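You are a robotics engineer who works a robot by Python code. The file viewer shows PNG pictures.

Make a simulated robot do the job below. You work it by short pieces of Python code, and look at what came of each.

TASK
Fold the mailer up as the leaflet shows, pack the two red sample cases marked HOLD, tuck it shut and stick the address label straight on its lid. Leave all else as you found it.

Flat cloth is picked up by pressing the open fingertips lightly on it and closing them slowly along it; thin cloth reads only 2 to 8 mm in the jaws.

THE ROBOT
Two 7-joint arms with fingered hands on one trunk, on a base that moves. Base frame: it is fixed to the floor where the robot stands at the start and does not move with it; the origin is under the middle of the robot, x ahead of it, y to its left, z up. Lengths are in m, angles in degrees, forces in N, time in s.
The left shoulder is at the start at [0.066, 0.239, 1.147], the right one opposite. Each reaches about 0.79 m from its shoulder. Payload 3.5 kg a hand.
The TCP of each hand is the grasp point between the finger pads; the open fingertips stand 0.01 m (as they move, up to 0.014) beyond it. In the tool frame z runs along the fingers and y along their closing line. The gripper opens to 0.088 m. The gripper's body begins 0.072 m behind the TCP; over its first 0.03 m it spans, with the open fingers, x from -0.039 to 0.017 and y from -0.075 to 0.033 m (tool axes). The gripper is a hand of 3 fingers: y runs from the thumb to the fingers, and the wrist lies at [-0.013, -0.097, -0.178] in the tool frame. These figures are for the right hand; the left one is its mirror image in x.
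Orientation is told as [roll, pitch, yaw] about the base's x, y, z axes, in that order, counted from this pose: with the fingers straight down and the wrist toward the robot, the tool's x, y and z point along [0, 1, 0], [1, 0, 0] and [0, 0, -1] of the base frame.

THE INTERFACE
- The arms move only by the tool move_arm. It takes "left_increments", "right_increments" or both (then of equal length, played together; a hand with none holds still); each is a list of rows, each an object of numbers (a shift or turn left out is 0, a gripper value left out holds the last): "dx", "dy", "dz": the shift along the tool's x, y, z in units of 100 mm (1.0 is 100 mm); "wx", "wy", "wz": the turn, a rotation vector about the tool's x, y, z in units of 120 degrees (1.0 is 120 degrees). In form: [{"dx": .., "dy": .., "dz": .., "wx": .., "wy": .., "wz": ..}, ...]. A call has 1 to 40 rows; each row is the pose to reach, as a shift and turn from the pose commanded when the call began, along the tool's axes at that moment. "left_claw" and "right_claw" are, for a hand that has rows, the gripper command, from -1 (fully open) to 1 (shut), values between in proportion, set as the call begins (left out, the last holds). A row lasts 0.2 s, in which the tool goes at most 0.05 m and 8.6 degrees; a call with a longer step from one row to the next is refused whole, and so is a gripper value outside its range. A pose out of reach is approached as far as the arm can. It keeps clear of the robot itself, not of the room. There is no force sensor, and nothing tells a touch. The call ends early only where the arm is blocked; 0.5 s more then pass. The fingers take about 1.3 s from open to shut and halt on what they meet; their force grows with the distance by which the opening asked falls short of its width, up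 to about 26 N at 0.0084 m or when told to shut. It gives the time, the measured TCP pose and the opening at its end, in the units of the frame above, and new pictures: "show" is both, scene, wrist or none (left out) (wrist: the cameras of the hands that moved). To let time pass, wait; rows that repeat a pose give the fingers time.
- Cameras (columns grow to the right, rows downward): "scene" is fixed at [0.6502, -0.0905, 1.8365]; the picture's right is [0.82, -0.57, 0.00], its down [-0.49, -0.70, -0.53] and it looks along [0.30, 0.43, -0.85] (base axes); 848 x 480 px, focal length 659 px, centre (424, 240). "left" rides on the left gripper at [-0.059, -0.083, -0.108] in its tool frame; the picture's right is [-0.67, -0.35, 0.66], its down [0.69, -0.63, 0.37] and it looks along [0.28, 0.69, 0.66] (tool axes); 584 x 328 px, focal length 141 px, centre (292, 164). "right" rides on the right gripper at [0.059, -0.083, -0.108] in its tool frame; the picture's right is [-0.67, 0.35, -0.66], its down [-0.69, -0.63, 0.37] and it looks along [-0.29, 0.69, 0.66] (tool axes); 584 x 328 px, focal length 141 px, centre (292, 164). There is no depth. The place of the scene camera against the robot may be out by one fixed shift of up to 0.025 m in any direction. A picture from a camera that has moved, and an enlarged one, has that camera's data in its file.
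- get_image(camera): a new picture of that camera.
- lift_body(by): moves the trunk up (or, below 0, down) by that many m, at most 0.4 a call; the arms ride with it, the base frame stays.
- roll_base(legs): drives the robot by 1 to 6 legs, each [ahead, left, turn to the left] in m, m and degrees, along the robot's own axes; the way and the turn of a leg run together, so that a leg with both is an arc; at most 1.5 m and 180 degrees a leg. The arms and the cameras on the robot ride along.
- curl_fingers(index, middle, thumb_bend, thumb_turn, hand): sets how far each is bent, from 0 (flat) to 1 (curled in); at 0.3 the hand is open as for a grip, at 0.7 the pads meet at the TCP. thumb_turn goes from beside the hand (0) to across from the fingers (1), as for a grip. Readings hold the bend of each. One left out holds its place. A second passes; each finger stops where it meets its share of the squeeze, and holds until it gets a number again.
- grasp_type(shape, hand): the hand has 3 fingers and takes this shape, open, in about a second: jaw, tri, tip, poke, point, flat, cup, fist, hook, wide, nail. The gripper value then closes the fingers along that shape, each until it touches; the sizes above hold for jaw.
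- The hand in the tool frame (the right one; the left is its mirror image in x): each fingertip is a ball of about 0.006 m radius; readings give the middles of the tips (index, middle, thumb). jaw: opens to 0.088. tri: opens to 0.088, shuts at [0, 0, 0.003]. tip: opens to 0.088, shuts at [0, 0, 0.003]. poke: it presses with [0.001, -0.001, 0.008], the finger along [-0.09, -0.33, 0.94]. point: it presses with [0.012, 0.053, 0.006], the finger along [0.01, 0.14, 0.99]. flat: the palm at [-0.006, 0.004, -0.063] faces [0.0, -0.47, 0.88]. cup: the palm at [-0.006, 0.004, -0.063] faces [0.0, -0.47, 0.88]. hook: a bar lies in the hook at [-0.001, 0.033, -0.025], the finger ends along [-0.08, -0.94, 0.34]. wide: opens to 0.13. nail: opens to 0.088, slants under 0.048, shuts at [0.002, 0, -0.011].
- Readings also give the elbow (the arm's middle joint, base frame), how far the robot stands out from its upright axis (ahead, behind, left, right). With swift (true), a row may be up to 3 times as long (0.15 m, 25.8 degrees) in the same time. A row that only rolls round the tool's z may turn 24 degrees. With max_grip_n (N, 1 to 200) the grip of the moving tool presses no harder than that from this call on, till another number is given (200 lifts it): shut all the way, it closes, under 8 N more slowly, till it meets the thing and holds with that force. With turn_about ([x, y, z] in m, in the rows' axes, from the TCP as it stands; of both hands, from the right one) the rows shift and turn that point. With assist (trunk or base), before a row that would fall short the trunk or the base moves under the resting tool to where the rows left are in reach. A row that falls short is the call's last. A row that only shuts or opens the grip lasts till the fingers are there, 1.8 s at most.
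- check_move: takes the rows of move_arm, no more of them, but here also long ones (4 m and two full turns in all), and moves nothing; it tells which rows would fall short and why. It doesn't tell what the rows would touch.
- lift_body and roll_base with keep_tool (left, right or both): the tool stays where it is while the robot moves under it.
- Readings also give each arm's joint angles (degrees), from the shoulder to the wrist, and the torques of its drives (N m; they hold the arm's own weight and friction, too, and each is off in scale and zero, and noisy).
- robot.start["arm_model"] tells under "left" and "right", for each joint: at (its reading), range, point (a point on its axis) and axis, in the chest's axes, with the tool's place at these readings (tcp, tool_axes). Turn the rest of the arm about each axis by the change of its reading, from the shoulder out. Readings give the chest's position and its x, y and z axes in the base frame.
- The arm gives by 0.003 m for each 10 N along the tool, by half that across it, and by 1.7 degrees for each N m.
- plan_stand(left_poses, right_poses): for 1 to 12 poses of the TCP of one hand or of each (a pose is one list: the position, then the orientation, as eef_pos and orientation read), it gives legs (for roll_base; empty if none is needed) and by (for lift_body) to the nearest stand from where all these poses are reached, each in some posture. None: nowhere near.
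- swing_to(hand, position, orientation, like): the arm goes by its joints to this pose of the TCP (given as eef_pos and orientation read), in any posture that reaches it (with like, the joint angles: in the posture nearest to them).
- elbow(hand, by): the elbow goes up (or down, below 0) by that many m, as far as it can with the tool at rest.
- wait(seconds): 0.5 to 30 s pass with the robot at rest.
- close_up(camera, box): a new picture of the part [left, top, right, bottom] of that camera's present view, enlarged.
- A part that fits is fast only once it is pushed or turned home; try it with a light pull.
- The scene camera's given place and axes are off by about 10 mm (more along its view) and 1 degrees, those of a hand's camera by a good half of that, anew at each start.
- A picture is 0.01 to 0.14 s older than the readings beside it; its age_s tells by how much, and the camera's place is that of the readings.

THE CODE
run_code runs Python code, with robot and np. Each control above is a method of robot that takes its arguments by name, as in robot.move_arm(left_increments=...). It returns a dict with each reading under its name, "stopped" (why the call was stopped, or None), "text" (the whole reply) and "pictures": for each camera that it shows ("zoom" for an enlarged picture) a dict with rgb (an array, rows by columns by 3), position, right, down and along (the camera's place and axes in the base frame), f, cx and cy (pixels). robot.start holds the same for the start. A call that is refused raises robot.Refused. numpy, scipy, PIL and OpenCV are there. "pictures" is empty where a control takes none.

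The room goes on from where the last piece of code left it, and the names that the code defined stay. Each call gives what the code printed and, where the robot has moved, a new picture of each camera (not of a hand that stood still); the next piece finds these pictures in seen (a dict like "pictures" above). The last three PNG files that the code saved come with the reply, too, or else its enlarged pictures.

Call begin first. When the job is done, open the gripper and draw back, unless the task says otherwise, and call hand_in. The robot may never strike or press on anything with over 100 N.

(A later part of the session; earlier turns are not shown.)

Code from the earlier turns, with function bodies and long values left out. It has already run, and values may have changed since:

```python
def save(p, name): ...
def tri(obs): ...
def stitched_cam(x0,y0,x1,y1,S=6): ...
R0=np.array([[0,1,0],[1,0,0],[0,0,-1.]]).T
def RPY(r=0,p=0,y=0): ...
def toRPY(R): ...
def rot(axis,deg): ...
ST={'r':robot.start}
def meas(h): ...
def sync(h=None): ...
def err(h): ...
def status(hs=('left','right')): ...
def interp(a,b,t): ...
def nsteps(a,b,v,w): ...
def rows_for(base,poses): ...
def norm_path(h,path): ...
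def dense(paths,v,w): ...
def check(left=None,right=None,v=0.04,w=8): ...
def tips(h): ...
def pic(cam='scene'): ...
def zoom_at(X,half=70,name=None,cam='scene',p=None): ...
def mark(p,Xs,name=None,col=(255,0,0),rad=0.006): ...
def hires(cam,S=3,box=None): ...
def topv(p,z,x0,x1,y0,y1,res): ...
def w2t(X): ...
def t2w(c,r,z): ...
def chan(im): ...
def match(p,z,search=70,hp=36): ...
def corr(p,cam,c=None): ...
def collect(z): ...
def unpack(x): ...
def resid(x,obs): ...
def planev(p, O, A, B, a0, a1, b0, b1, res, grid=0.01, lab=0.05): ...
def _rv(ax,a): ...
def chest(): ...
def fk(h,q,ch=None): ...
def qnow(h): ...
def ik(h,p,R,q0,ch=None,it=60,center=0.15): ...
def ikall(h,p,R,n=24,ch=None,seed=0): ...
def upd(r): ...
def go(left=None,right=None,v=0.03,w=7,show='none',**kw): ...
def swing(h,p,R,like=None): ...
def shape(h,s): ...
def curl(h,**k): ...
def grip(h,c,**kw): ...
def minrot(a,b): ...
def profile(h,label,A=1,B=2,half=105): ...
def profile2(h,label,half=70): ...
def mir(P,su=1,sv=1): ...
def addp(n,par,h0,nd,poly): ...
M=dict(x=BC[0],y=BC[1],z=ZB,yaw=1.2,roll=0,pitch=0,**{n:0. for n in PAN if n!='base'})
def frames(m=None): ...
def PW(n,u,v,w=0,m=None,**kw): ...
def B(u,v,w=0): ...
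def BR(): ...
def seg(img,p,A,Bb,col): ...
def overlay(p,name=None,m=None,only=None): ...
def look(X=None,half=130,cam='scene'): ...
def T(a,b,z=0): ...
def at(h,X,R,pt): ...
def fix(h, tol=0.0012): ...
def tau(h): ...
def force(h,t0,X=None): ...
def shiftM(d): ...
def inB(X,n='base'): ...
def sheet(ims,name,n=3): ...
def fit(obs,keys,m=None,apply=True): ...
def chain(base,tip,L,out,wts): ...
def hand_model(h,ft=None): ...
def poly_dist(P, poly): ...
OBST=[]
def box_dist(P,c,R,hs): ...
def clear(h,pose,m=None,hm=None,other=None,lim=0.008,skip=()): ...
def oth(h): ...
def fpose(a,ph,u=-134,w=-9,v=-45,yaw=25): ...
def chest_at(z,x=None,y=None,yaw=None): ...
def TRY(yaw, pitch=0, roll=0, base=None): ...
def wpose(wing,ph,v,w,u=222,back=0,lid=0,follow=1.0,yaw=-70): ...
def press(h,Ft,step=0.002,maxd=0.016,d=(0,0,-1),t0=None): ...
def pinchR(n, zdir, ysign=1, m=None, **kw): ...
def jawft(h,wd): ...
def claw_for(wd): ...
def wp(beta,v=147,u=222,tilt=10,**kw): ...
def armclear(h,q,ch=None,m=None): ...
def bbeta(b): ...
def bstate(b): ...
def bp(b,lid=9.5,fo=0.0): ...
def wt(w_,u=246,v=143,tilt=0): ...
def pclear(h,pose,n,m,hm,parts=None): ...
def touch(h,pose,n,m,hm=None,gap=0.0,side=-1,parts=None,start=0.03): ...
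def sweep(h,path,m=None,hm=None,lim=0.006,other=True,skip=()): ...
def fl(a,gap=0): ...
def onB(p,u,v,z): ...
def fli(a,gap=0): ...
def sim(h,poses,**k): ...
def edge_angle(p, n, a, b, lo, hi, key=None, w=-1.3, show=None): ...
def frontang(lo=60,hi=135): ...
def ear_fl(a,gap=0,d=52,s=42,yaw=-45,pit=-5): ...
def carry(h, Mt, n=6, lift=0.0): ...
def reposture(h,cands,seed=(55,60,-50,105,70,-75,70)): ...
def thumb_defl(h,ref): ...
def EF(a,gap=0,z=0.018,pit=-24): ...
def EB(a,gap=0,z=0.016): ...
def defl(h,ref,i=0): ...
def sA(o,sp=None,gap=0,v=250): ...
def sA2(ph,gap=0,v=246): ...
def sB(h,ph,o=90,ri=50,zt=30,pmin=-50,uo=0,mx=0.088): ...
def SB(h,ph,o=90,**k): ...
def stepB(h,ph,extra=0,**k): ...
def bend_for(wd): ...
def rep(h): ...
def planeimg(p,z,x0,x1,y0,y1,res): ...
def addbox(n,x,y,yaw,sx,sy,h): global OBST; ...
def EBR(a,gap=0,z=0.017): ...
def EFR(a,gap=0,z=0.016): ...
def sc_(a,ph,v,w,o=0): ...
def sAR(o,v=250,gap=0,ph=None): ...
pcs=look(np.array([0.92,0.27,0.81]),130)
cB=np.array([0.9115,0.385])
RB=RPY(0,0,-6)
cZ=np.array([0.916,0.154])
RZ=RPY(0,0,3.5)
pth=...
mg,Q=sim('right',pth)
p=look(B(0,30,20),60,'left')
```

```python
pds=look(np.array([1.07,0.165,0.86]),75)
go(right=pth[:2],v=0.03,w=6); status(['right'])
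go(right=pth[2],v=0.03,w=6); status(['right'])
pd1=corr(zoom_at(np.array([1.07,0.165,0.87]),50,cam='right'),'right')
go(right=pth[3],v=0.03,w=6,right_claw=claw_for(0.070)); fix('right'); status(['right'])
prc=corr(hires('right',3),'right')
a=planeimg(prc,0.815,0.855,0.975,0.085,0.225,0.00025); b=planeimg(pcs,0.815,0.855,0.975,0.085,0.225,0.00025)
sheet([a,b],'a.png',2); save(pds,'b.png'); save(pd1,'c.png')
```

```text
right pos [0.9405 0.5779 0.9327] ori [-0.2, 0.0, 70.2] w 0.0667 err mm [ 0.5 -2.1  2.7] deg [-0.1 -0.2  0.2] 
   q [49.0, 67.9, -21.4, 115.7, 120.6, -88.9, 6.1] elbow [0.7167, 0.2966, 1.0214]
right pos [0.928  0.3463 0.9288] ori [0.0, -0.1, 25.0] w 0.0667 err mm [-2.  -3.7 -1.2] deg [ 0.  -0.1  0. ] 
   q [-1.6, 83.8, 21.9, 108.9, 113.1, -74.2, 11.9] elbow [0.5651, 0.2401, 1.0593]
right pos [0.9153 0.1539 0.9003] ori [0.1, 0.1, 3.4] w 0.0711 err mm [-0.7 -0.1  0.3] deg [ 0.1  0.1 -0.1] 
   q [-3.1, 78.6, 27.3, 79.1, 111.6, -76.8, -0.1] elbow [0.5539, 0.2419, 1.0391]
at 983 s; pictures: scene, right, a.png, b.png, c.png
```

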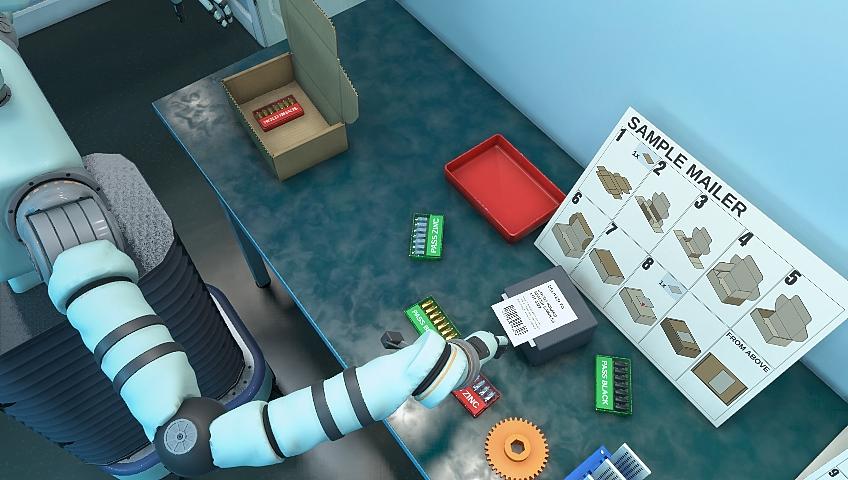

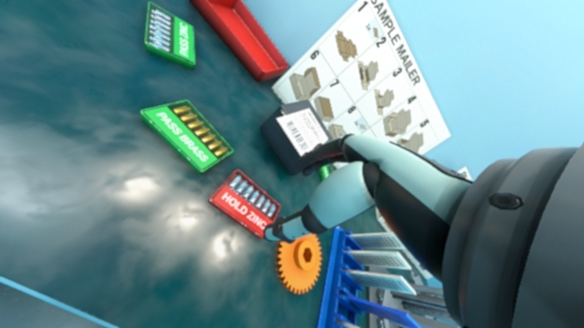

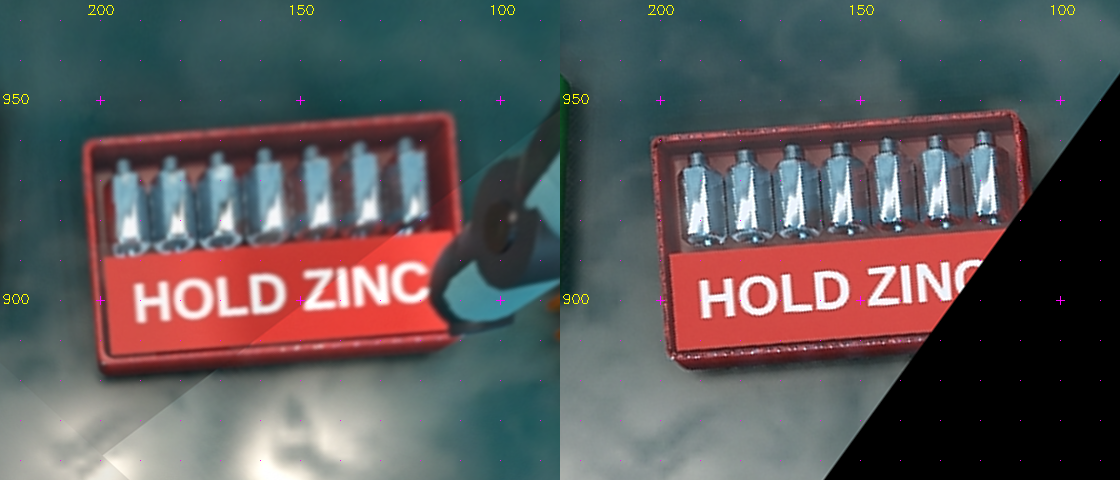

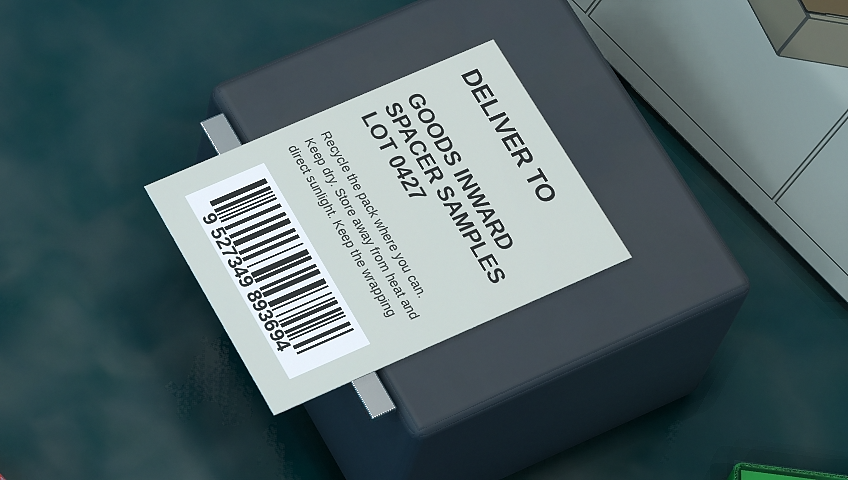

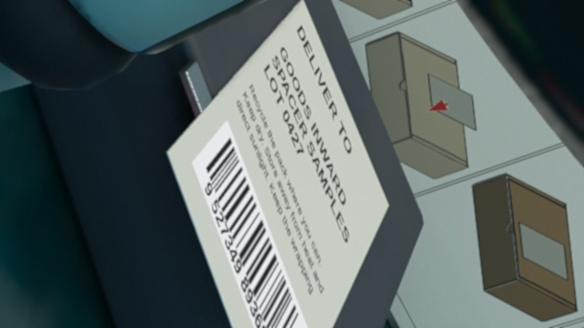

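```python
pd2=corr(zoom_at(np.array([1.06,0.165,0.87]),50,cam='right'),'right'); save(pd2,'c.png')
cZ=np.array([0.916,0.1555]); RZ=RPY(0,0,4.2)
go(right=(np.array([*cZ,0.84]),RZ),v=0.015); fix('right',0.0008)
go(right=(np.array([*cZ,0.8128]),RZ),v=0.005); print(tips('right'),err('right'))
p=look(np.array([*cZ,0.815]),70,'right'); save(p,'a.png')
```

```text
[[0.9554 0.1631 0.8099]
 [0.9577 0.1498 0.8093]
 [0.8747 0.1524 0.8095]] (array([ 0.1, -0.3, -0.5]), array([ 0.0152, -0.1994,  0.3   ]))
at 987 s; pictures: scene, right, c.png, a.png
```

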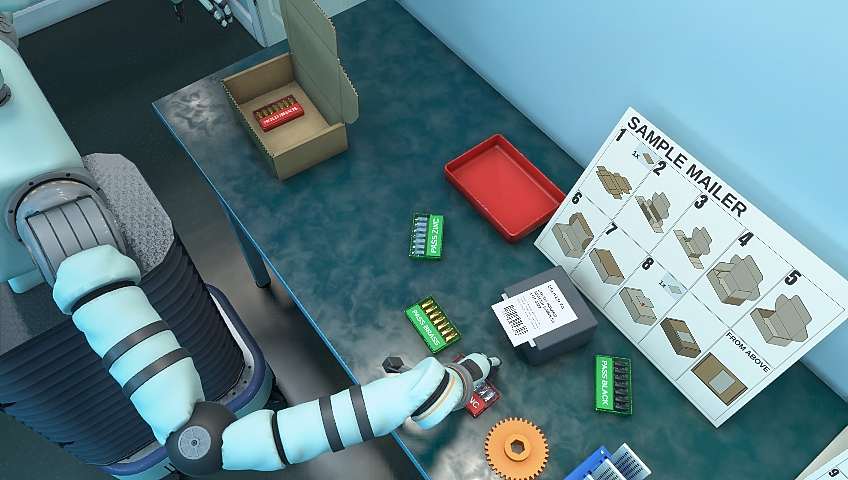

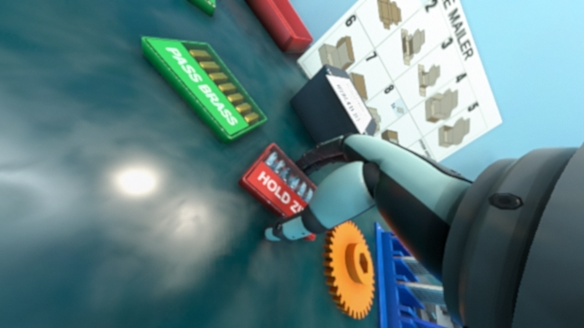

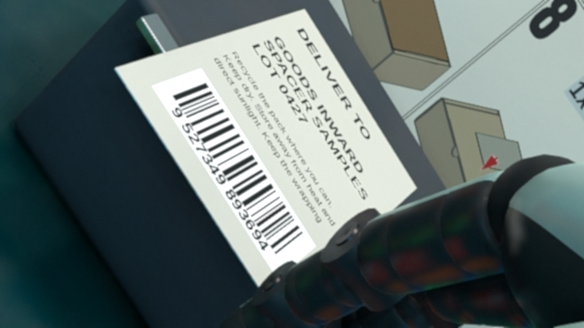

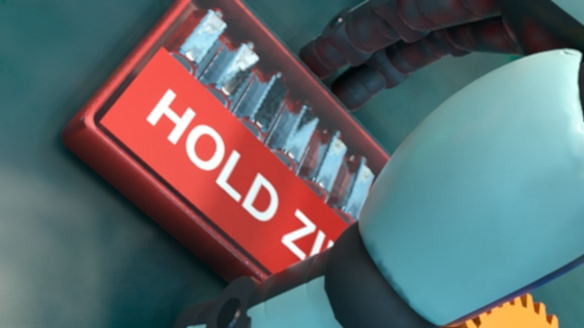

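```python
grip('right',1.0,max_grip_n=16); print(tips('right'),ST['r']['right_grip_width'])
go(right=(np.array([*cZ,0.84]),RZ),v=0.005); print(ST['r']['right_grip_width'])
go(right=[(np.array([*cZ,0.92]),RZ),(np.array([0.93,0.40,0.93]),RPY(0,0,35))],v=0.02,w=4); status(['right'])
if ST['r']['right_elbow'][2]>1.07: upd(robot.elbow(hand='right',by=1.05-ST['r']['right_elbow'][2])); status(['right'])
pth=[(np.array([0.94,0.58,0.93]),RPY(0,0,70)),(B(-4,-42,120),TRY(90)),(B(0,-42,35),TRY(90))]
mg,Q=sim('right',pth); print(np.round(Q)); print(check(right=pth)); print(sweep('right',pth,lim=0.015))
for nm,a,b,c in (('FL',(145,186),(167,152),(115,68)),('BL',(494,40),(304,-2),(305,9)),('BR',(632,258),(389,205),(416,187))):
    print(nm,tri([(pds,*a),(pd1,*b),(pd2,*c)]))
```

```text
[[0.9459 0.1626 0.8086]
 [0.9478 0.1491 0.8094]
 [0.8835 0.1528 0.8095]] 0.0516
0.0513
right pos [0.9282 0.4023 0.9321] ori [0.4, 0.3, 35.2] w 0.0477 err mm [-1.8  2.3  2.1] deg [0.2 0.5 0.2] 
   q [7.2, 85.1, 13.0, 113.3, 116.1, -74.5, 9.8] elbow [0.5853, 0.2399, 1.0646]
right worst margin 27 at pose 0 [ 36.  79. -13. 117. 119. -80.   7.] end [ 63.  37. -45.  98. 103. -84.  -1.]
[[ 51.  68. -25. 115. 120. -87.   5.]
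 [ 73.  41. -43. 102. 113. -90.   8.]
 [ 63.  37. -45.  98. 103. -84.  -1.]]
every row is in reach
right fingertips at the last pose, as now bent (base frame): [[0.949, 0.793, 0.84], [0.963, 0.793, 0.84], [0.951, 0.73, 0.841]]
{}
FL (array([1.0099, 0.2207, 0.8771]), [0.0007644106684135695, 0.0003137105587510466, 0.0009986861357762127])
BL (array([1.1221, 0.1977, 0.8778]), [0.0011721337608723268, 0.000580706475989085, 0.0008588077038346314])
BR (array([1.1066, 0.1229, 0.8778]), [0.0009718365419682089, 0.0003237299702142739, 0.0010617890266712564])
at 994 s; pictures: scene, right
```

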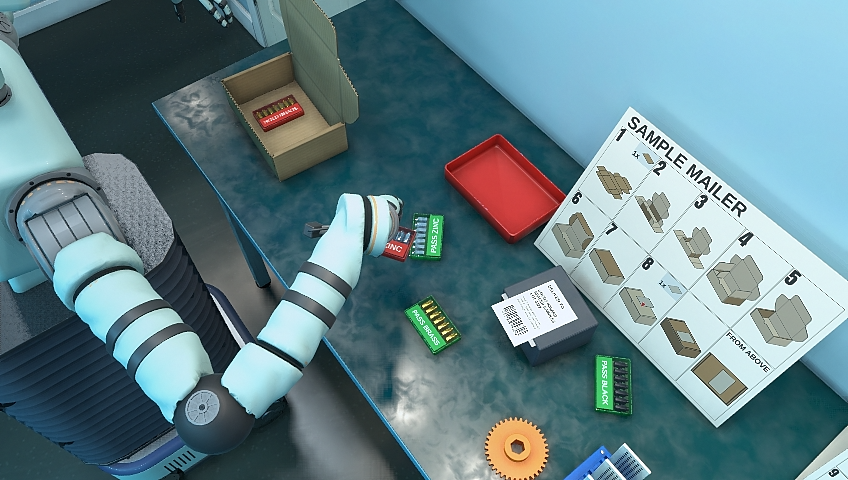

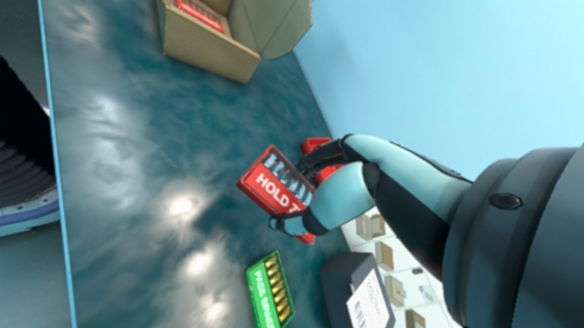

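```python
go(right=pth[:2],v=0.02,w=5)
go(right=pth[2],v=0.012); fix('right')
go(right=(B(0,-42,16),TRY(90)),v=0.006); fix('right',0.0008)
go(right=(B(0,-42,9.3),TRY(90)),v=0.002); rep('right')
grip('right',claw_for(0.066)); rep('right')
go(right=(B(-4,-42,115),TRY(90)),v=0.012)
go(right=(B(-60,-220,160),TRY(60,-10)),v=0.025)
p1=look(B(20,0,70),130); overlay(p1,'b.png',only=['base','front','back','spL','spR','lid','wingR','tuck'])
```

```text
[0.48, 0.48, 0.5, 1.0] 0.0475 [[-5.4, -11.4, 8.2], [8.8, -10.5, 7.6], [0.3, -73.5, 8.6]] [0.5 0.6 1.4]
[0.4, 0.4, 0.39, 0.99] 0.0665 [[-4.9, -2.6, 7.2], [8.3, -1.6, 6.0], [-0.2, -82.8, 7.2]] [-0.   1.1  1. ]
at 1009 s; pictures: scene, right, b.png
```

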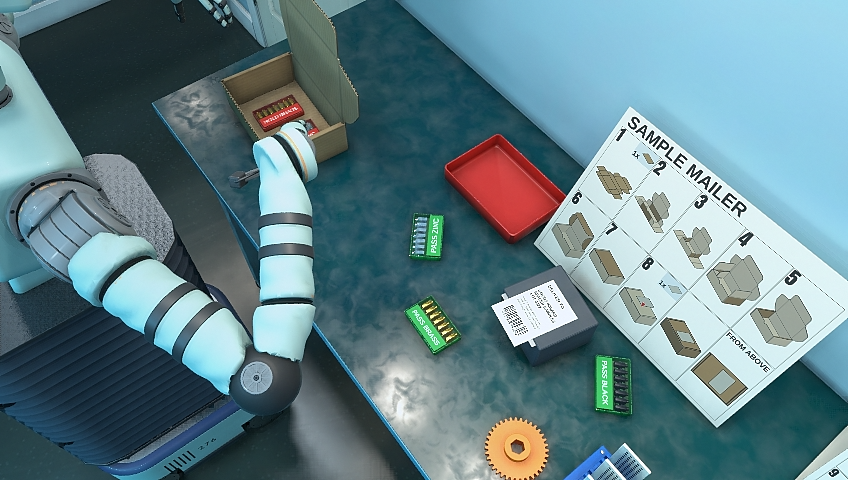

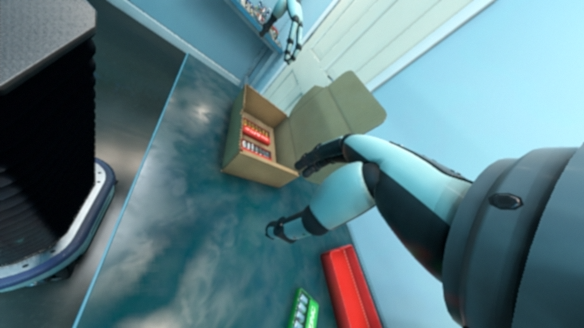

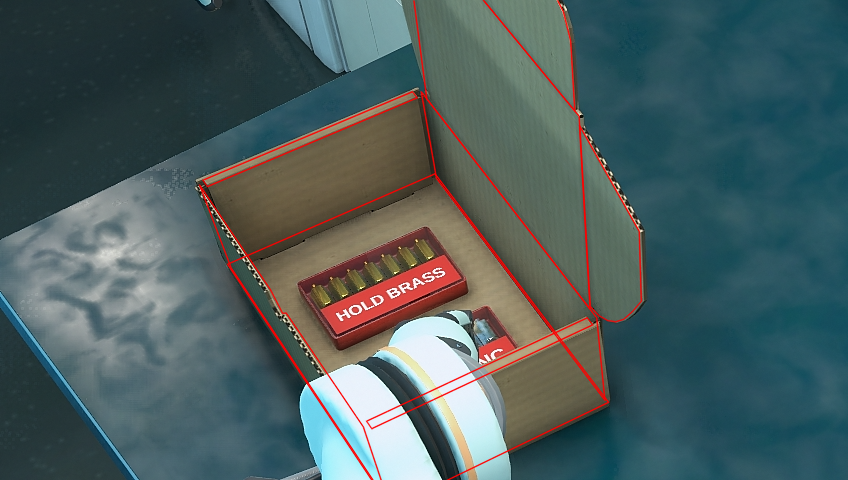

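```python
print(robot.start['arm_model']['left']['range'])
def WP(s,th,a,u=240,v=150,**k):
    sv=1 if s=='L' else -1; n='wing'+s; kw=dict(k,**{n:th})
    return (PW(n,u,sv*v,-1.3,**kw),pinchR(n,(-np.cos(np.radians(a)),-sv*np.sin(np.radians(a))),ysign=-1,**kw))
for h,s,t0 in (('left','L',-12),('right','R',0)):
  for a in (20,35,50,65):
    ths=[t0,15,40,65,95]; P=[WP(s,t,a) for t in ths]
    q0,e,mg,_=ik(h,*P[0],qnow(h),center=0.05)
    mg,Q=sim(h,P,q=q0,verbose=False)
    cl={}
    for t,po in zip(ths,P):
        c=clear(h,po,dict(M,**{'wing'+s:t}),hand_model(h,jawft(h,0.02)),lim=0.02,skip=('wing'+s,))
        for k,v in c.items(): cl[k]=min(v,cl.get(k,99))
    print(h,a,'e',round(e,4),'mg',round(mg),np.round(Q[0]),np.round(Q[2]),np.round(Q[-1]),cl)
```

```text
[[-66.0, 170.0], [-23.0, 147.0], [-147.0, 147.0], [2.0, 144.0], [-164.0, 164.0], [-164.0, 164.0], [-172.0, 172.0]]
left 20 e 0.0 mg -37 [ 71.  59. -39.  95. 103. -83.  61.] [  89.   63.  -62.  116.   94. -111.  150.] [ 155.   15. -147.   94.  153.  -73.  172.] {'cam>tuck': -1.3}
left 35 e 0.0 mg -157 [ 64.  58. -31.  91. 111. -76.  55.] [  72.   64.  -47.  123.   79. -103.  150.] [ 167.   -1. -147.  107.  152.  -47.  172.] {}
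left 50 e 0.0 mg 1 [ 57.  54. -23.  87. 118. -73.  51.] [ 53.  59. -30. 128.  62. -95. 147.] [  48.  -16.  -15.  110.   -7. -146.  154.] {}
left 65 e 0.0 mg 9 [ 51.  48. -15.  83. 125. -73.  48.] [ 35.  43. -15. 130.  46. -84. 135.] [  39.  -14.  -22.  114.  -25. -125.  152.] {}
right 20 e 0.0 mg -54 [ 74.  60. -44. 110.  90. -91. 100.] [  98.   57.  -72.  117.  101. -118.  169.] [ 156.    7. -147.   88.  164.  -80.  172.] {'cam>tuck': -1.3}
right 35 e 0.0 mg -159 [ 62.  61. -34. 111.  87. -78.  96.] [  77.   57.  -52.  125.   85. -121.  172.] [ 167.   -7. -147.   99.  164.  -60.  172.] {}
right 50 e 0.0 mg -19 [ 51.  59. -26. 111.  86. -63.  90.] [  54.   45.  -31.  131.   63. -121.  163.] [  50.  -23.  -15.  102.  -18. -148.  162.] {}
right 65 e 0.0 mg -3 [ 42.  56. -20. 110.  87. -49.  83.] [  37.   29.  -19.  134.   37. -104.  143.] [  41.  -23.  -23.  105.  -35. -129.  161.] {}
at 1009 s; pictures: none, as the robot has not moved
```

```python
print(ST['r']['robot x, y, heading'],chest())
import time; T=time.time()
for h,s,t0 in (('right','L',-12),('left','R',0)):
  for dx,dy in ((0,0),(-0.06,0),(0,0.12 if h=='right' else -0.08)):
   ch=chest_at(1.12,0.472+dx,0.78+dy) 
   for a in (25,40,55):
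    ths=[t0,15,40,65,95]; P=[WP(s,t,a) for t in ths]
    q0,e,mg,_=ik(h,*P[0],np.array([60,40,-40,100,60,-70,70.]),ch,center=0.05)
    mg,Q=sim(h,P,q=q0,ch=ch,verbose=False)
    print(h,dx,dy,a,'e',round(e,4),'mg',round(mg),np.round(Q[0]),np.round(Q[2]),np.round(Q[-1]))
print(time.time()-T)
```

```text
[0.4714, 0.7799, 0.9] (array([0.504 , 0.7798, 1.0946]), array([[ 0.9778, -0.0114,  0.2091],
       [ 0.0112,  0.9999,  0.0022],
       [-0.2091,  0.0002,  0.9779]]))
right 0 0 25 e 0.0661 mg -65 [ 110.  -12.  -66.   28.   81. -122.  104.] [103.   6. -68.  65.  79. -98.  67.] [ 89.  25. -58.  85.  92. -71.  -2.]
right 0 0 40 e 0.1405 mg -1564 [ 120.  -23.  -64.    2.   64. -114.   84.] [ 151.   -8.   76.   13.  164. -164.  -60.] [ 147.  147.  147.    2.  156.  -57. -172.]
right 0 0 55 e 0.2008 mg -1502 [ 123.  -23.  -74.    2.   66. -119.   77.] [ 155.  -15.   44.   19.  163. -117. -138.] [ 109.  147.  147.    2.  151.  -24. -172.]
right -0.06 0 25 e 0.1313 mg -133 [ 112.  -11.  -58.   19.   61. -113.   93.] [101.  -3. -55.  42.  66. -90.  47.] [ 87.  16. -47.  66.  93. -77. -17.]
right -0.06 0 40 e 0.1777 mg -182 [ 116.  -12.  -66.   19.   63. -120.   89.] [104.  -7. -65.  39.  62. -92.  48.] [ 89.  24. -62.  80.  78. -60. -10.]
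right -0.06 0 55 e 0.2171 mg -228 [ 119.  -15.  -75.   19.   65. -126.   83.] [107. -13. -76.  33.  60. -92.  47.] [ 96.  30. -79.  90.  52. -47.   9.]
right 0 0.12 25 e 0.0 mg 25 [ 104.    2.  -68.   42.   94. -131.  109.] [  95.   28.  -68.   93.   82. -102.   72.] [ 80.  44. -54. 101.  99. -72.  -8.]
right 0 0.12 40 e 0.0194 mg -1505 [ 110.  -17.  -60.    5.   69. -121.   83.] [ -44.   94.  124.    2.  130. -114. -172.] [ 170.  147.  116.    2.  109.  -82. -172.]
right 0 0.12 55 e 0.0665 mg -1476 [ 111.  -18.  -70.    6.   69. -125.   78.] [  69.   -6.  134.    2.  164. -145.   24.] [ 170.  147.  113.    2.  104.  -70. -172.]
left 0 0 25 e 0.0 mg 13 [ 108.  -10.  -64.   35.   81. -116.   88.] [ 98.  14. -66.  81.  79. -99.  65.] [ 84.  29. -55.  91.  99. -74. -11.]
left 0 0 40 e 0.0614 mg -1563 [ 116.  -23.  -59.    2.   64. -106.   68.] [  45.  -10.  147.    2.  164. -153.  -11.] [ 170.  147.  100.    2.  106.  -81. -172.]
left 0 0 55 e 0.1126 mg -1133 [ 115.  -23.  -70.    2.   64. -112.   65.] [ 130.  -23.  109.   19.  164. -164.   74.] [ 167.  -23.  147.  141.   20. -111. -135.]
left -0.06 0 25 e 0.0368 mg -37 [ 109.  -13.  -54.   19.   61. -102.   73.] [ 94.   7. -55.  63.  69. -95.  47.] [ 83.  21. -45.  72. 100. -81. -24.]
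left -0.06 0 40 e 0.0689 mg -69 [ 110.  -15.  -62.   20.   60. -110.   72.] [ 97.   5. -64.  65.  63. -99.  50.] [ 85.  30. -59.  87.  86. -59. -23.]
left -0.06 0 55 e 0.1067 mg -107 [ 111.  -15.  -72.   22.   62. -117.   71.] [ 101.    3.  -75.   64.   60. -101.   54.] [ 95.  38. -79.  97.  57. -38.  -3.]
left 0 -0.08 25 e 0.0 mg 34 [ 103.   11.  -72.   67.   94. -124.  102.] [ 95.  29. -68.  97.  81. -98.  66.] [ 81.  43. -54. 100. 105. -71. -17.]
left 0 -0.08 40 e 0.0 mg 26 [ 107.    3.  -79.   55.   96. -131.   98.] [ 102.   26.  -78.   98.   77. -104.   72.] [ 88.  52. -70. 111.  84. -49. -13.]
left 0 -0.08 55 e 0.0 mg 16 [ 106.   -7.  -80.   41.   90. -137.   90.] [ 105.   21.  -86.   98.   74. -113.   77.] [ 96.  56. -86. 119.  45. -37.  12.]
1.9273886680603027
at 1009 s; pictures: none, as the robot has not moved
```

```python
T=time.time(); res=[]
h,s,t0='left','L',-12
for dx in (0,-0.07):
 for dy in (0,-0.08,-0.16):
  for cz in (1.10,1.17):
   ch=chest_at(cz,0.472+dx,0.78+dy,0) 
   for a in (50,70,88):
    ths=[t0,15,40,65,95]; P=[WP(s,t,a) for t in ths]
    q0,e,mg,_=ik(h,*P[0],qnow(h),ch,center=0.05)
    mg,Q=sim(h,P,q=q0,ch=ch,verbose=False)
    res.append((round(mg),dx,dy,cz,a,round(e,4),np.round(Q[0]).tolist(),np.round(Q[2]).tolist(),np.round(Q[-1]).tolist()))
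for r in sorted(res,reverse=True)[:12]: print(r)
print(time.time()-T)
```

```text
(21, 0, -0.16, 1.17, 50, np.float64(0.0), [48.0, 49.0, -7.0, 54.0, 128.0, -96.0, 25.0], [19.0, 56.0, -4.0, 112.0, 61.0, -67.0, 103.0], [29.0, 6.0, -6.0, 117.0, 5.0, -127.0, 146.0])
(21, -0.07, -0.08, 1.17, 50, np.float64(0.0), [66.0, 37.0, -11.0, 32.0, 118.0, -91.0, 18.0], [37.0, 45.0, -17.0, 101.0, 52.0, -72.0, 109.0], [42.0, -2.0, -8.0, 95.0, -5.0, -121.0, 150.0])
(18, 0, -0.08, 1.17, 50, np.float64(0.0), [46.0, 48.0, -15.0, 68.0, 123.0, -82.0, 32.0], [27.0, 52.0, -16.0, 118.0, 52.0, -76.0, 119.0], [32.0, -5.0, -12.0, 112.0, -6.0, -129.0, 149.0])
(16, -0.07, -0.08, 1.1, 70, np.float64(0.0), [64.0, 39.0, 0.0, 42.0, 130.0, -98.0, 36.0], [32.0, 38.0, 0.0, 112.0, 52.0, -66.0, 107.0], [40.0, -7.0, -7.0, 110.0, -26.0, -104.0, 144.0])
(13, -0.07, -0.16, 1.1, 50, np.float64(0.0), [73.0, 48.0, -7.0, 31.0, 125.0, -105.0, 25.0], [38.0, 62.0, -7.0, 104.0, 71.0, -73.0, 105.0], [49.0, 15.0, -5.0, 109.0, 24.0, -143.0, 157.0])
(11, -0.07, 0, 1.17, 50, np.float64(0.0), [62.0, 34.0, -19.0, 47.0, 114.0, -80.0, 26.0], [43.0, 38.0, -25.0, 103.0, 45.0, -79.0, 121.0], [46.0, -12.0, -10.0, 86.0, -12.0, -122.0, 156.0])
(11, -0.07, 0, 1.1, 50, np.float64(0.0), [66.0, 44.0, -22.0, 63.0, 118.0, -81.0, 41.0], [56.0, 52.0, -30.0, 112.0, 59.0, -87.0, 135.0], [56.0, -9.0, -10.0, 95.0, -0.0, -141.0, 160.0])
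(10, 0, -0.16, 1.17, 70, np.float64(0.0), [52.0, 41.0, 8.0, 35.0, 133.0, -110.0, 28.0], [13.0, 29.0, 15.0, 110.0, 64.0, -60.0, 80.0], [17.0, -13.0, 2.0, 119.0, -32.0, -78.0, 128.0])
(10, -0.07, -0.08, 1.1, 50, np.float64(0.0), [66.0, 47.0, -14.0, 53.0, 124.0, -92.0, 35.0], [47.0, 60.0, -20.0, 110.0, 64.0, -78.0, 122.0], [52.0, 3.0, -9.0, 104.0, 12.0, -144.0, 158.0])
(9, 0, -0.16, 1.1, 70, np.float64(0.0), [49.0, 48.0, 6.0, 57.0, 141.0, -106.0, 43.0], [16.0, 43.0, 16.0, 120.0, 67.0, -65.0, 98.0], [28.0, 0.0, -3.0, 130.0, -15.0, -107.0, 136.0])
(9, -0.07, 0, 1.1, 70, np.float64(0.0), [61.0, 36.0, -8.0, 56.0, 126.0, -84.0, 39.0], [37.0, 32.0, -10.0, 114.0, 40.0, -72.0, 120.0], [44.0, -14.0, -13.0, 100.0, -32.0, -108.0, 152.0])
(8, 0, 0, 1.17, 50, np.float64(0.0), [48.0, 45.0, -23.0, 77.0, 115.0, -72.0, 39.0], [34.0, 42.0, -25.0, 119.0, 46.0, -87.0, 130.0], [34.0, -15.0, -17.0, 103.0, -16.0, -129.0, 154.0])
3.022123098373413
at 1009 s; pictures: none, as the robot has not moved
```

```python
addbox('cB',*B(0,38)[:2],M['yaw'],0.092,0.055,0.017); addbox('cZ',*B(0,-42)[:2],M['yaw'],0.092,0.055,0.017)
print([o[0] for o in OBST])
def HOLD(h,w=52,u=-42,lean=12):
    sv=1 if h=='left' else -1
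    return (B(u,sv*112.7,w),BR()@rot([0,1,0],-lean)@rot([0,0,1],-90*sv)@R0)
def pushW(h,th,tilt=35,s=68,d=50,gap=0.0,lid=None,yaw=0,wd=0.088):
    sv=1 if h=='left' else -1; n='wing'+('L' if sv>0 else 'R'); m=dict(M,**{n:th}); 
    if lid is not None: m['lid']=lid
    R=BR()@rot([0,0,1],sv*yaw)@rot([1,0,0],-sv*(90-tilt))@R0
    X=PW(n,147.3+s,sv*(105+d),-8.6-gap*1000,m=m)
    po=at(h,X,R,[0.002*sv,wd/2+0.006,0.003])
    return touch(h,po,n,m,hand_model(h,jawft(h,wd)),gap=gap,parts=('index','middle'),start=0.01),m
for h in ('right','left'):
    po=HOLD(h); print(h,clear(h,po,dict(M,wingL=55),hand_model(h,jawft(h,0.035)),lim=0.02)); print(np.round(po[1][:,2],2))
    sim(h,[HOLD(h,120),po])
for h in ('left','right'):
  for tilt,yaw in ((35,0),(50,0),(35,15)):
    P=[]
    for th in (-12 if h=='left' else 0,20,45,70,95):
        po,m=pushW(h,th,tilt,yaw=yaw); P.append(po)
        print(h,tilt,yaw,th,inB(po[0]),clear(h,po,m,hand_model(h,jawft(h,0.088)),lim=0.004))
    sim(h,P)
```

```text
['table', 'wall', 'holdB', 'passB', 'holdZ', 'passZ', 'tray', 'disp', 'leaflet', 'gear', 'rack', 'cB', 'cZ']
right {'index>front': 14.5, 'index>feR': 19.2, 'indexTip>feR': 16.7, 'middleTip>feR': 16.7, 'thumb>feR': 16.3, 'thumbTip>feR': 15.3, 'indexTip>outR': 20.0, 'middleTip>outR': 20.0, 'thumb>outR': 13.0, 'thumbTip>outR': 12.0, 'thumb>spR': 15.6, 'index>inR': 14.6, 'indexTip>inR': 12.1, 'middle>inR': 16.1, 'middleTip>inR': 12.1, 'thumbTip>inR': 19.9}
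[ 0.21 -0.01 -0.98]
right worst margin 11 at pose 0 [ 42.  72. -14. 133. 109. -76.  19.] end [ 51.  52. -38. 123.  94. -82.   1.]
left {'index>front': 14.5, 'index>feL': 19.2, 'indexTip>feL': 16.7, 'middleTip>feL': 16.7, 'thumb>feL': 16.3, 'thumbTip>feL': 15.3, 'indexTip>outL': 20.0, 'middleTip>outL': 20.0, 'thumb>outL': 13.0, 'thumbTip>outL': 12.0, 'thumb>spL': 15.6, 'index>inL': 14.6, 'indexTip>inL': 12.1, 'middle>inL': 16.1, 'middleTip>inL': 12.1, 'thumbTip>inL': 19.9}
[ 0.21 -0.01 -0.98]
left worst margin 17 at pose 0 [ 45.  72. -16. 127. 112. -77.  13.] end [ 47.  56. -31. 117. 107. -84. -18.]
left 35 0 -12 [ 59.3 151.5 141.4] {'index>wingL': -2.1}
left 35 0 20 [ 23.8 156.7 143.9] {'index>wingL': 0.1, 'indexTip>wingL': -0.0, 'middleTip>wingL': 3.5}
left 35 0 45 [  4.3 149.7 145.3] {'index>wingL': 1.9, 'indexTip>wingL': 0.0}
left 35 0 70 [-11.2 134.8 146.3] {'index>wingL': 3.3, 'indexTip>wingL': 0.0}
left 35 0 95 [-19.2 114.1 146.9] {'index>wingL': 4.0, 'indexTip>wingL': -0.0}
left worst margin 18 at pose 4 [ 33.  65. -17. 126.  86. -51.  81.] end [ 33.  65. -17. 126.  86. -51.  81.]
left 50 0 -12 [ 59.3 150.6 141.6] {'index>wingL': -5.1}
left 50 0 20 [ 26.3 156.7 143.9] {'index>wingL': 0.0, 'indexTip>wingL': 2.2}
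left 50 0 45 [  4.9 149.4 145.4] {'index>wingL': 1.1, 'indexTip>wingL': 0.0}
left 50 0 70 [-10.7 135.  146.5] {'index>wingL': 2.3, 'indexTip>wingL': 0.0}
left 50 0 95 [-19.3 114.5 147.1] {'index>wingL': 3.0, 'indexTip>wingL': -0.0}
left worst margin 15 at pose 4 [ 44.  68. -24. 129.  83. -65.  91.] end [ 44.  68. -24. 129.  83. -65.  91.]
left 35 15 -12 [ 60.7 138.5 141.4] {'index>wingL': -7.4}
left 35 15 20 [ 28.5 144.9 143.7] {'index>wingL': 0.0}
left 35 15 45 [  5.1 136.1 145.3] {'index>wingL': 0.9, 'indexTip>wingL': -0.0}
left 35 15 70 [-10.  121.4 146.3] {'index>wingL': 2.6, 'indexTip>wingL': -0.0}
left 35 15 95 [-17.8 101.  146.9] {'index>wingL': 3.7, 'indexTip>wingL': -0.0}
left worst margin 8 at pose 4 [ 31.  54. -16. 136.  63. -69. 111.] end [ 31.  54. -16. 136.  63. -69. 111.]
right 35 0 0 [  46.7 -156.3  142.3] {'index>wingR': 0.1}
right 35 0 20 [  23.8 -156.7  143.9] {'index>wingR': 0.1, 'indexTip>wingR': 0.0, 'middleTip>wingR': 3.5}
right 35 0 45 [   4.3 -149.7  145.3] {'index>wingR': 1.9, 'indexTip>wingR': -0.0}
right 35 0 70 [ -11.2 -134.8  146.3] {'index>wingR': 3.3, 'indexTip>wingR': 0.0}
right 35 0 95 [ -19.2 -114.1  146.9] {'index>wingR': 4.0, 'indexTip>wingR': -0.0}
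right worst margin 9 at pose 4 [ 34.  53. -19. 135.  67. -68. 105.] end [ 34.  53. -19. 135.  67. -68. 105.]
right 50 0 0 [  49.3 -155.4  142.3] {'index>wingR': -1.3}
right 50 0 20 [  26.3 -156.7  143.9] {'index>wingR': 0.0, 'indexTip>wingR': 2.2}
right 50 0 45 [   4.9 -149.4  145.4] {'index>wingR': 1.1, 'indexTip>wingR': -0.0}
right 50 0 70 [ -10.7 -135.   146.5] {'index>wingR': 2.3, 'indexTip>wingR': -0.0}
right 50 0 95 [ -19.3 -114.5  147.1] {'index>wingR': 3.0, 'indexTip>wingR': 0.0}
right worst margin 8 at pose 4 [ 48.  58. -28. 136.  72. -83. 115.] end [ 48.  58. -28. 136.  72. -83. 115.]
right 35 15 0 [  50.7 -143.3  142.1] {'index>wingR': -3.0}
right 35 15 20 [  28.5 -144.9  143.7] {'index>wingR': 0.0}
right 35 15 45 [   5.1 -136.1  145.3] {'index>wingR': 0.9, 'indexTip>wingR': 0.0}
right 35 15 70 [ -10.  -121.4  146.3] {'index>wingR': 2.6, 'indexTip>wingR': 0.0}
right 35 15 95 [ -17.8 -101.   146.9] {'index>wingR': 3.7, 'indexTip>wingR': -0.0}
right worst margin 3 at pose 4 [ 33.  36. -20. 141.  52. -93. 124.] end [ 33.  36. -20. 141.  52. -93. 124.]
at 1009 s; pictures: none, as the robot has not moved
```

```python
OBST=[o for o in OBST if o[0] not in ('holdB','holdZ')]
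hm35=hand_model('right',jawft('right',0.035))
print(sweep('right',[HOLD('right',120),HOLD('right')],hm=hm35))
go(right=HOLD('right',115),v=0.025,right_claw=claw_for(0.035)); fix('right')
go(right=HOLD('right',52),v=0.012); fix('right',0.0008); rep('right')
grip('right',1.0,max_grip_n=12); rep('right')
go(right=HOLD('right',50.5),v=0.002); rep('right')
W0=pushW('left',-22,35,d=46,gap=0.008,yaw=-12)[0]
pre=(W0[0]+BR()@np.array([0,0.06,0.02]),W0[1])
print(inB(W0[0]),sweep('left',[pre,W0],hm=hand_model('left',jawft('left',0.088))))
P=[pushW('left',th,35,d=46,yaw=-12)[0] for th in (-12,5,20,35,50,65,80,93)]
sim('left',[pre,W0]+P); print(check(left=[pre,W0]+P))
```

```text
{}
[0.54, 0.54, 0.53, 1.0] 0.0351 [[-46.7, -87.6, 49.0], [-32.5, -87.0, 52.3], [-41.9, -133.9, 50.9]] [-0.3  2.1  1. ]
[0.68, 0.68, 0.66, 1.0] 0.0069 [[-46.4, -102.5, 48.9], [-33.1, -102.9, 52.4], [-41.5, -122.1, 51.3]] [-0.4  2.3  1.2]
[0.7, 0.69, 0.67, 1.0] 0.0058 [[-48.2, -104.6, 47.4], [-33.6, -105.2, 51.1], [-43.4, -121.8, 50.0]] [-1.5  0.8  1.5]
[ 74.  149.7 140.5] {}
left worst margin 22 at pose 0 [ 41.  74. -13. 122. 114. -72.  24.] end [ 34.  58. -12. 116. 109. -64.  59.]
every row is in reach
left fingertips at the last pose, as now bent (base frame): [[0.997, 0.915, 0.956], [1.0, 0.921, 0.944], [0.902, 0.944, 0.952]]
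at 1015 s; pictures: scene, right
```

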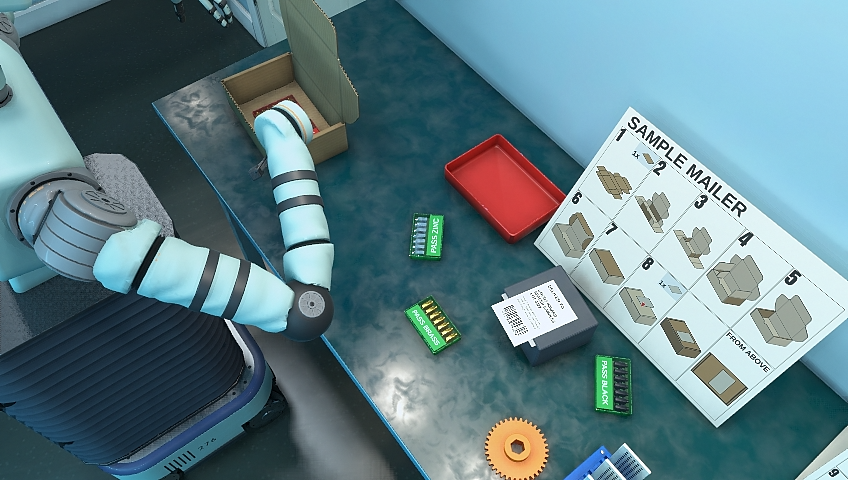

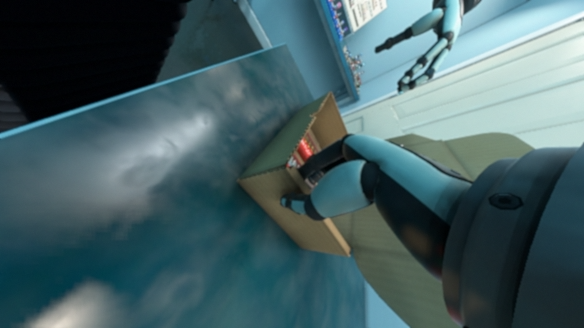

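```python
shape('left','jaw')
go(left=pre,v=0.025,w=6,left_claw=-1); fix('left')
go(left=W0,v=0.012); rep('left')
pl=look(None,300,'left'); overlay(pl,'a.png',only=['wingL','lid','tuck'])
p1=look(B(60,60,140),130); overlay(p1,'b.png',only=['wingL','lid','tuck','wingR'])
```

```text
[0.3, 0.3, 0.3, 0.97] 0.0879 [[120.0, 135.5, 140.2], [122.2, 142.2, 128.6], [22.5, 160.1, 137.2]] [-1.1  0.3 -2.6]
at 1022 s; pictures: scene, left, a.png, b.png
```

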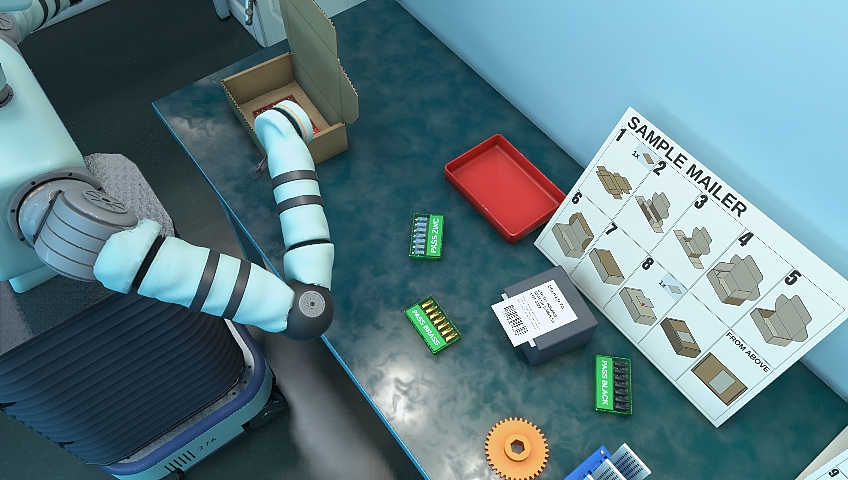

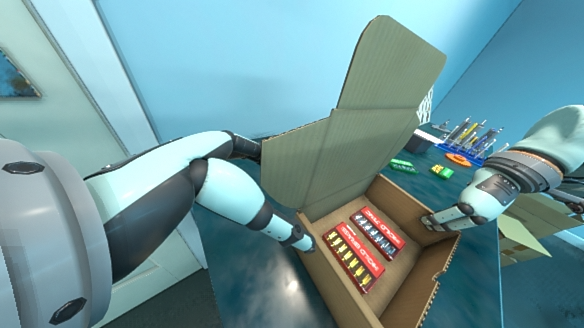

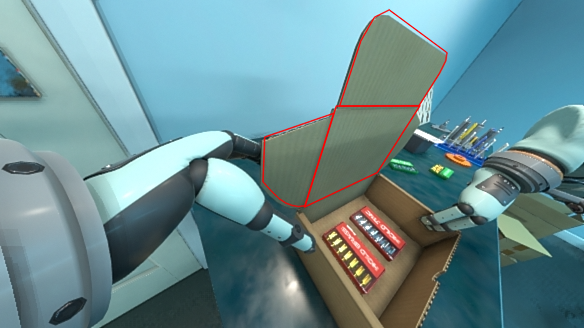

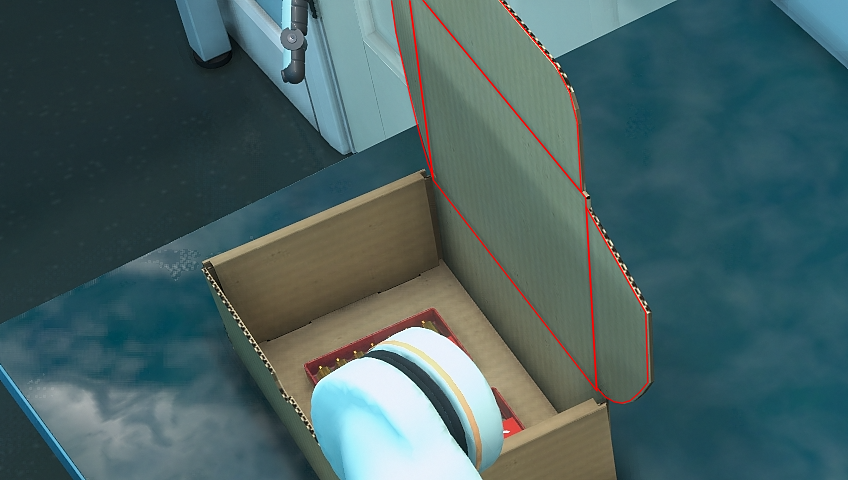

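```python
fix('left')
P=[pushW('left',th,35,d=46,yaw=-12)[0] for th in (-12,5,20,35,45,55)]
go(left=P,v=0.006); rep('left')
m=dict(M,wingL=55)
pl=look(None,300,'left'); overlay(pl,'a.png',m,only=['wingL','lid','tuck'])
prr=look(B(50,50,140),110,'right'); overlay(prr,'c.png',m,only=['wingL','lid','tuck'])
p1=look(B(60,60,140),130); overlay(p1,'b.png',m,only=['wingL','lid','tuck','wingR'])
```

```text
[0.36, 0.3, 0.3, 0.97] 0.0847 [[47.0, 139.6, 148.7], [54.0, 146.4, 137.5], [-45.9, 163.1, 146.1]] [2.3 0.5 1.3]
at 1026 s; pictures: scene, left, a.png, c.png, b.png
```

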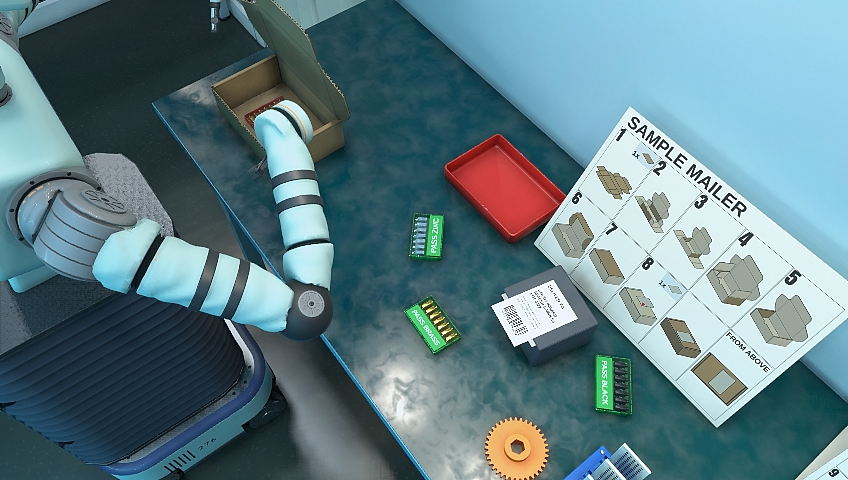

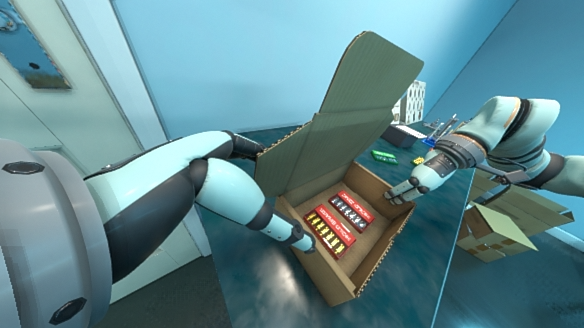

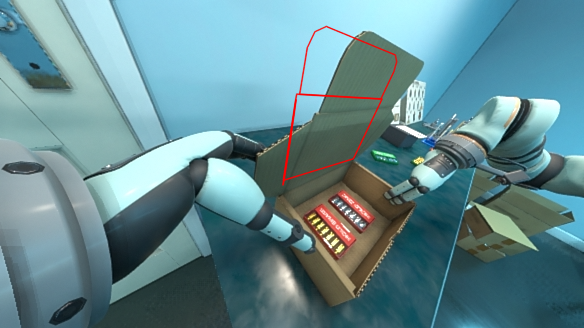

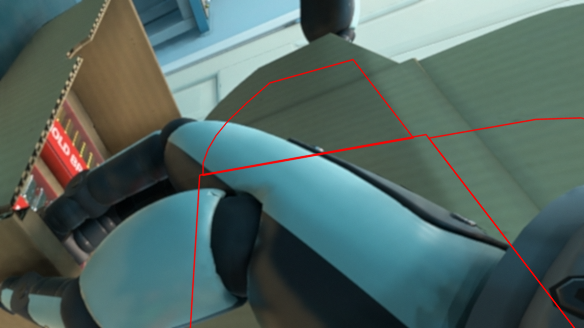

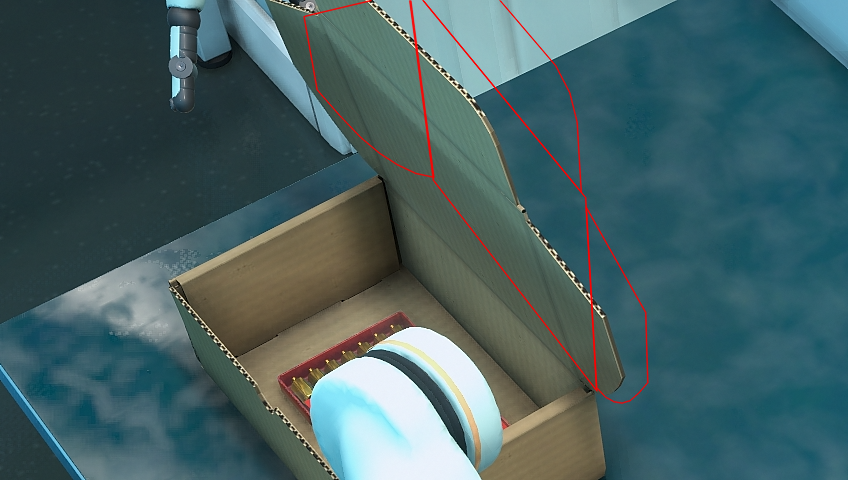

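```python
go(left=pushW('left',0,35,d=46,yaw=-12)[0],v=0.008)
grip('right',claw_for(0.04))
go(right=HOLD('right',120),v=0.012)
go(right=(B(-60,-230,165),TRY(60,-10)),v=0.025)
p1=look(B(20,10,70),130); overlay(p1,'b.png',only=['base','front','back','spL','spR','lid','wingR','tuck']); save(p1,'a.png')
pl=look(None,300,'left'); save(pl,'c.png')
```

```text
at 1033 s; pictures: scene, right, left, b.png, a.png, c.png
```

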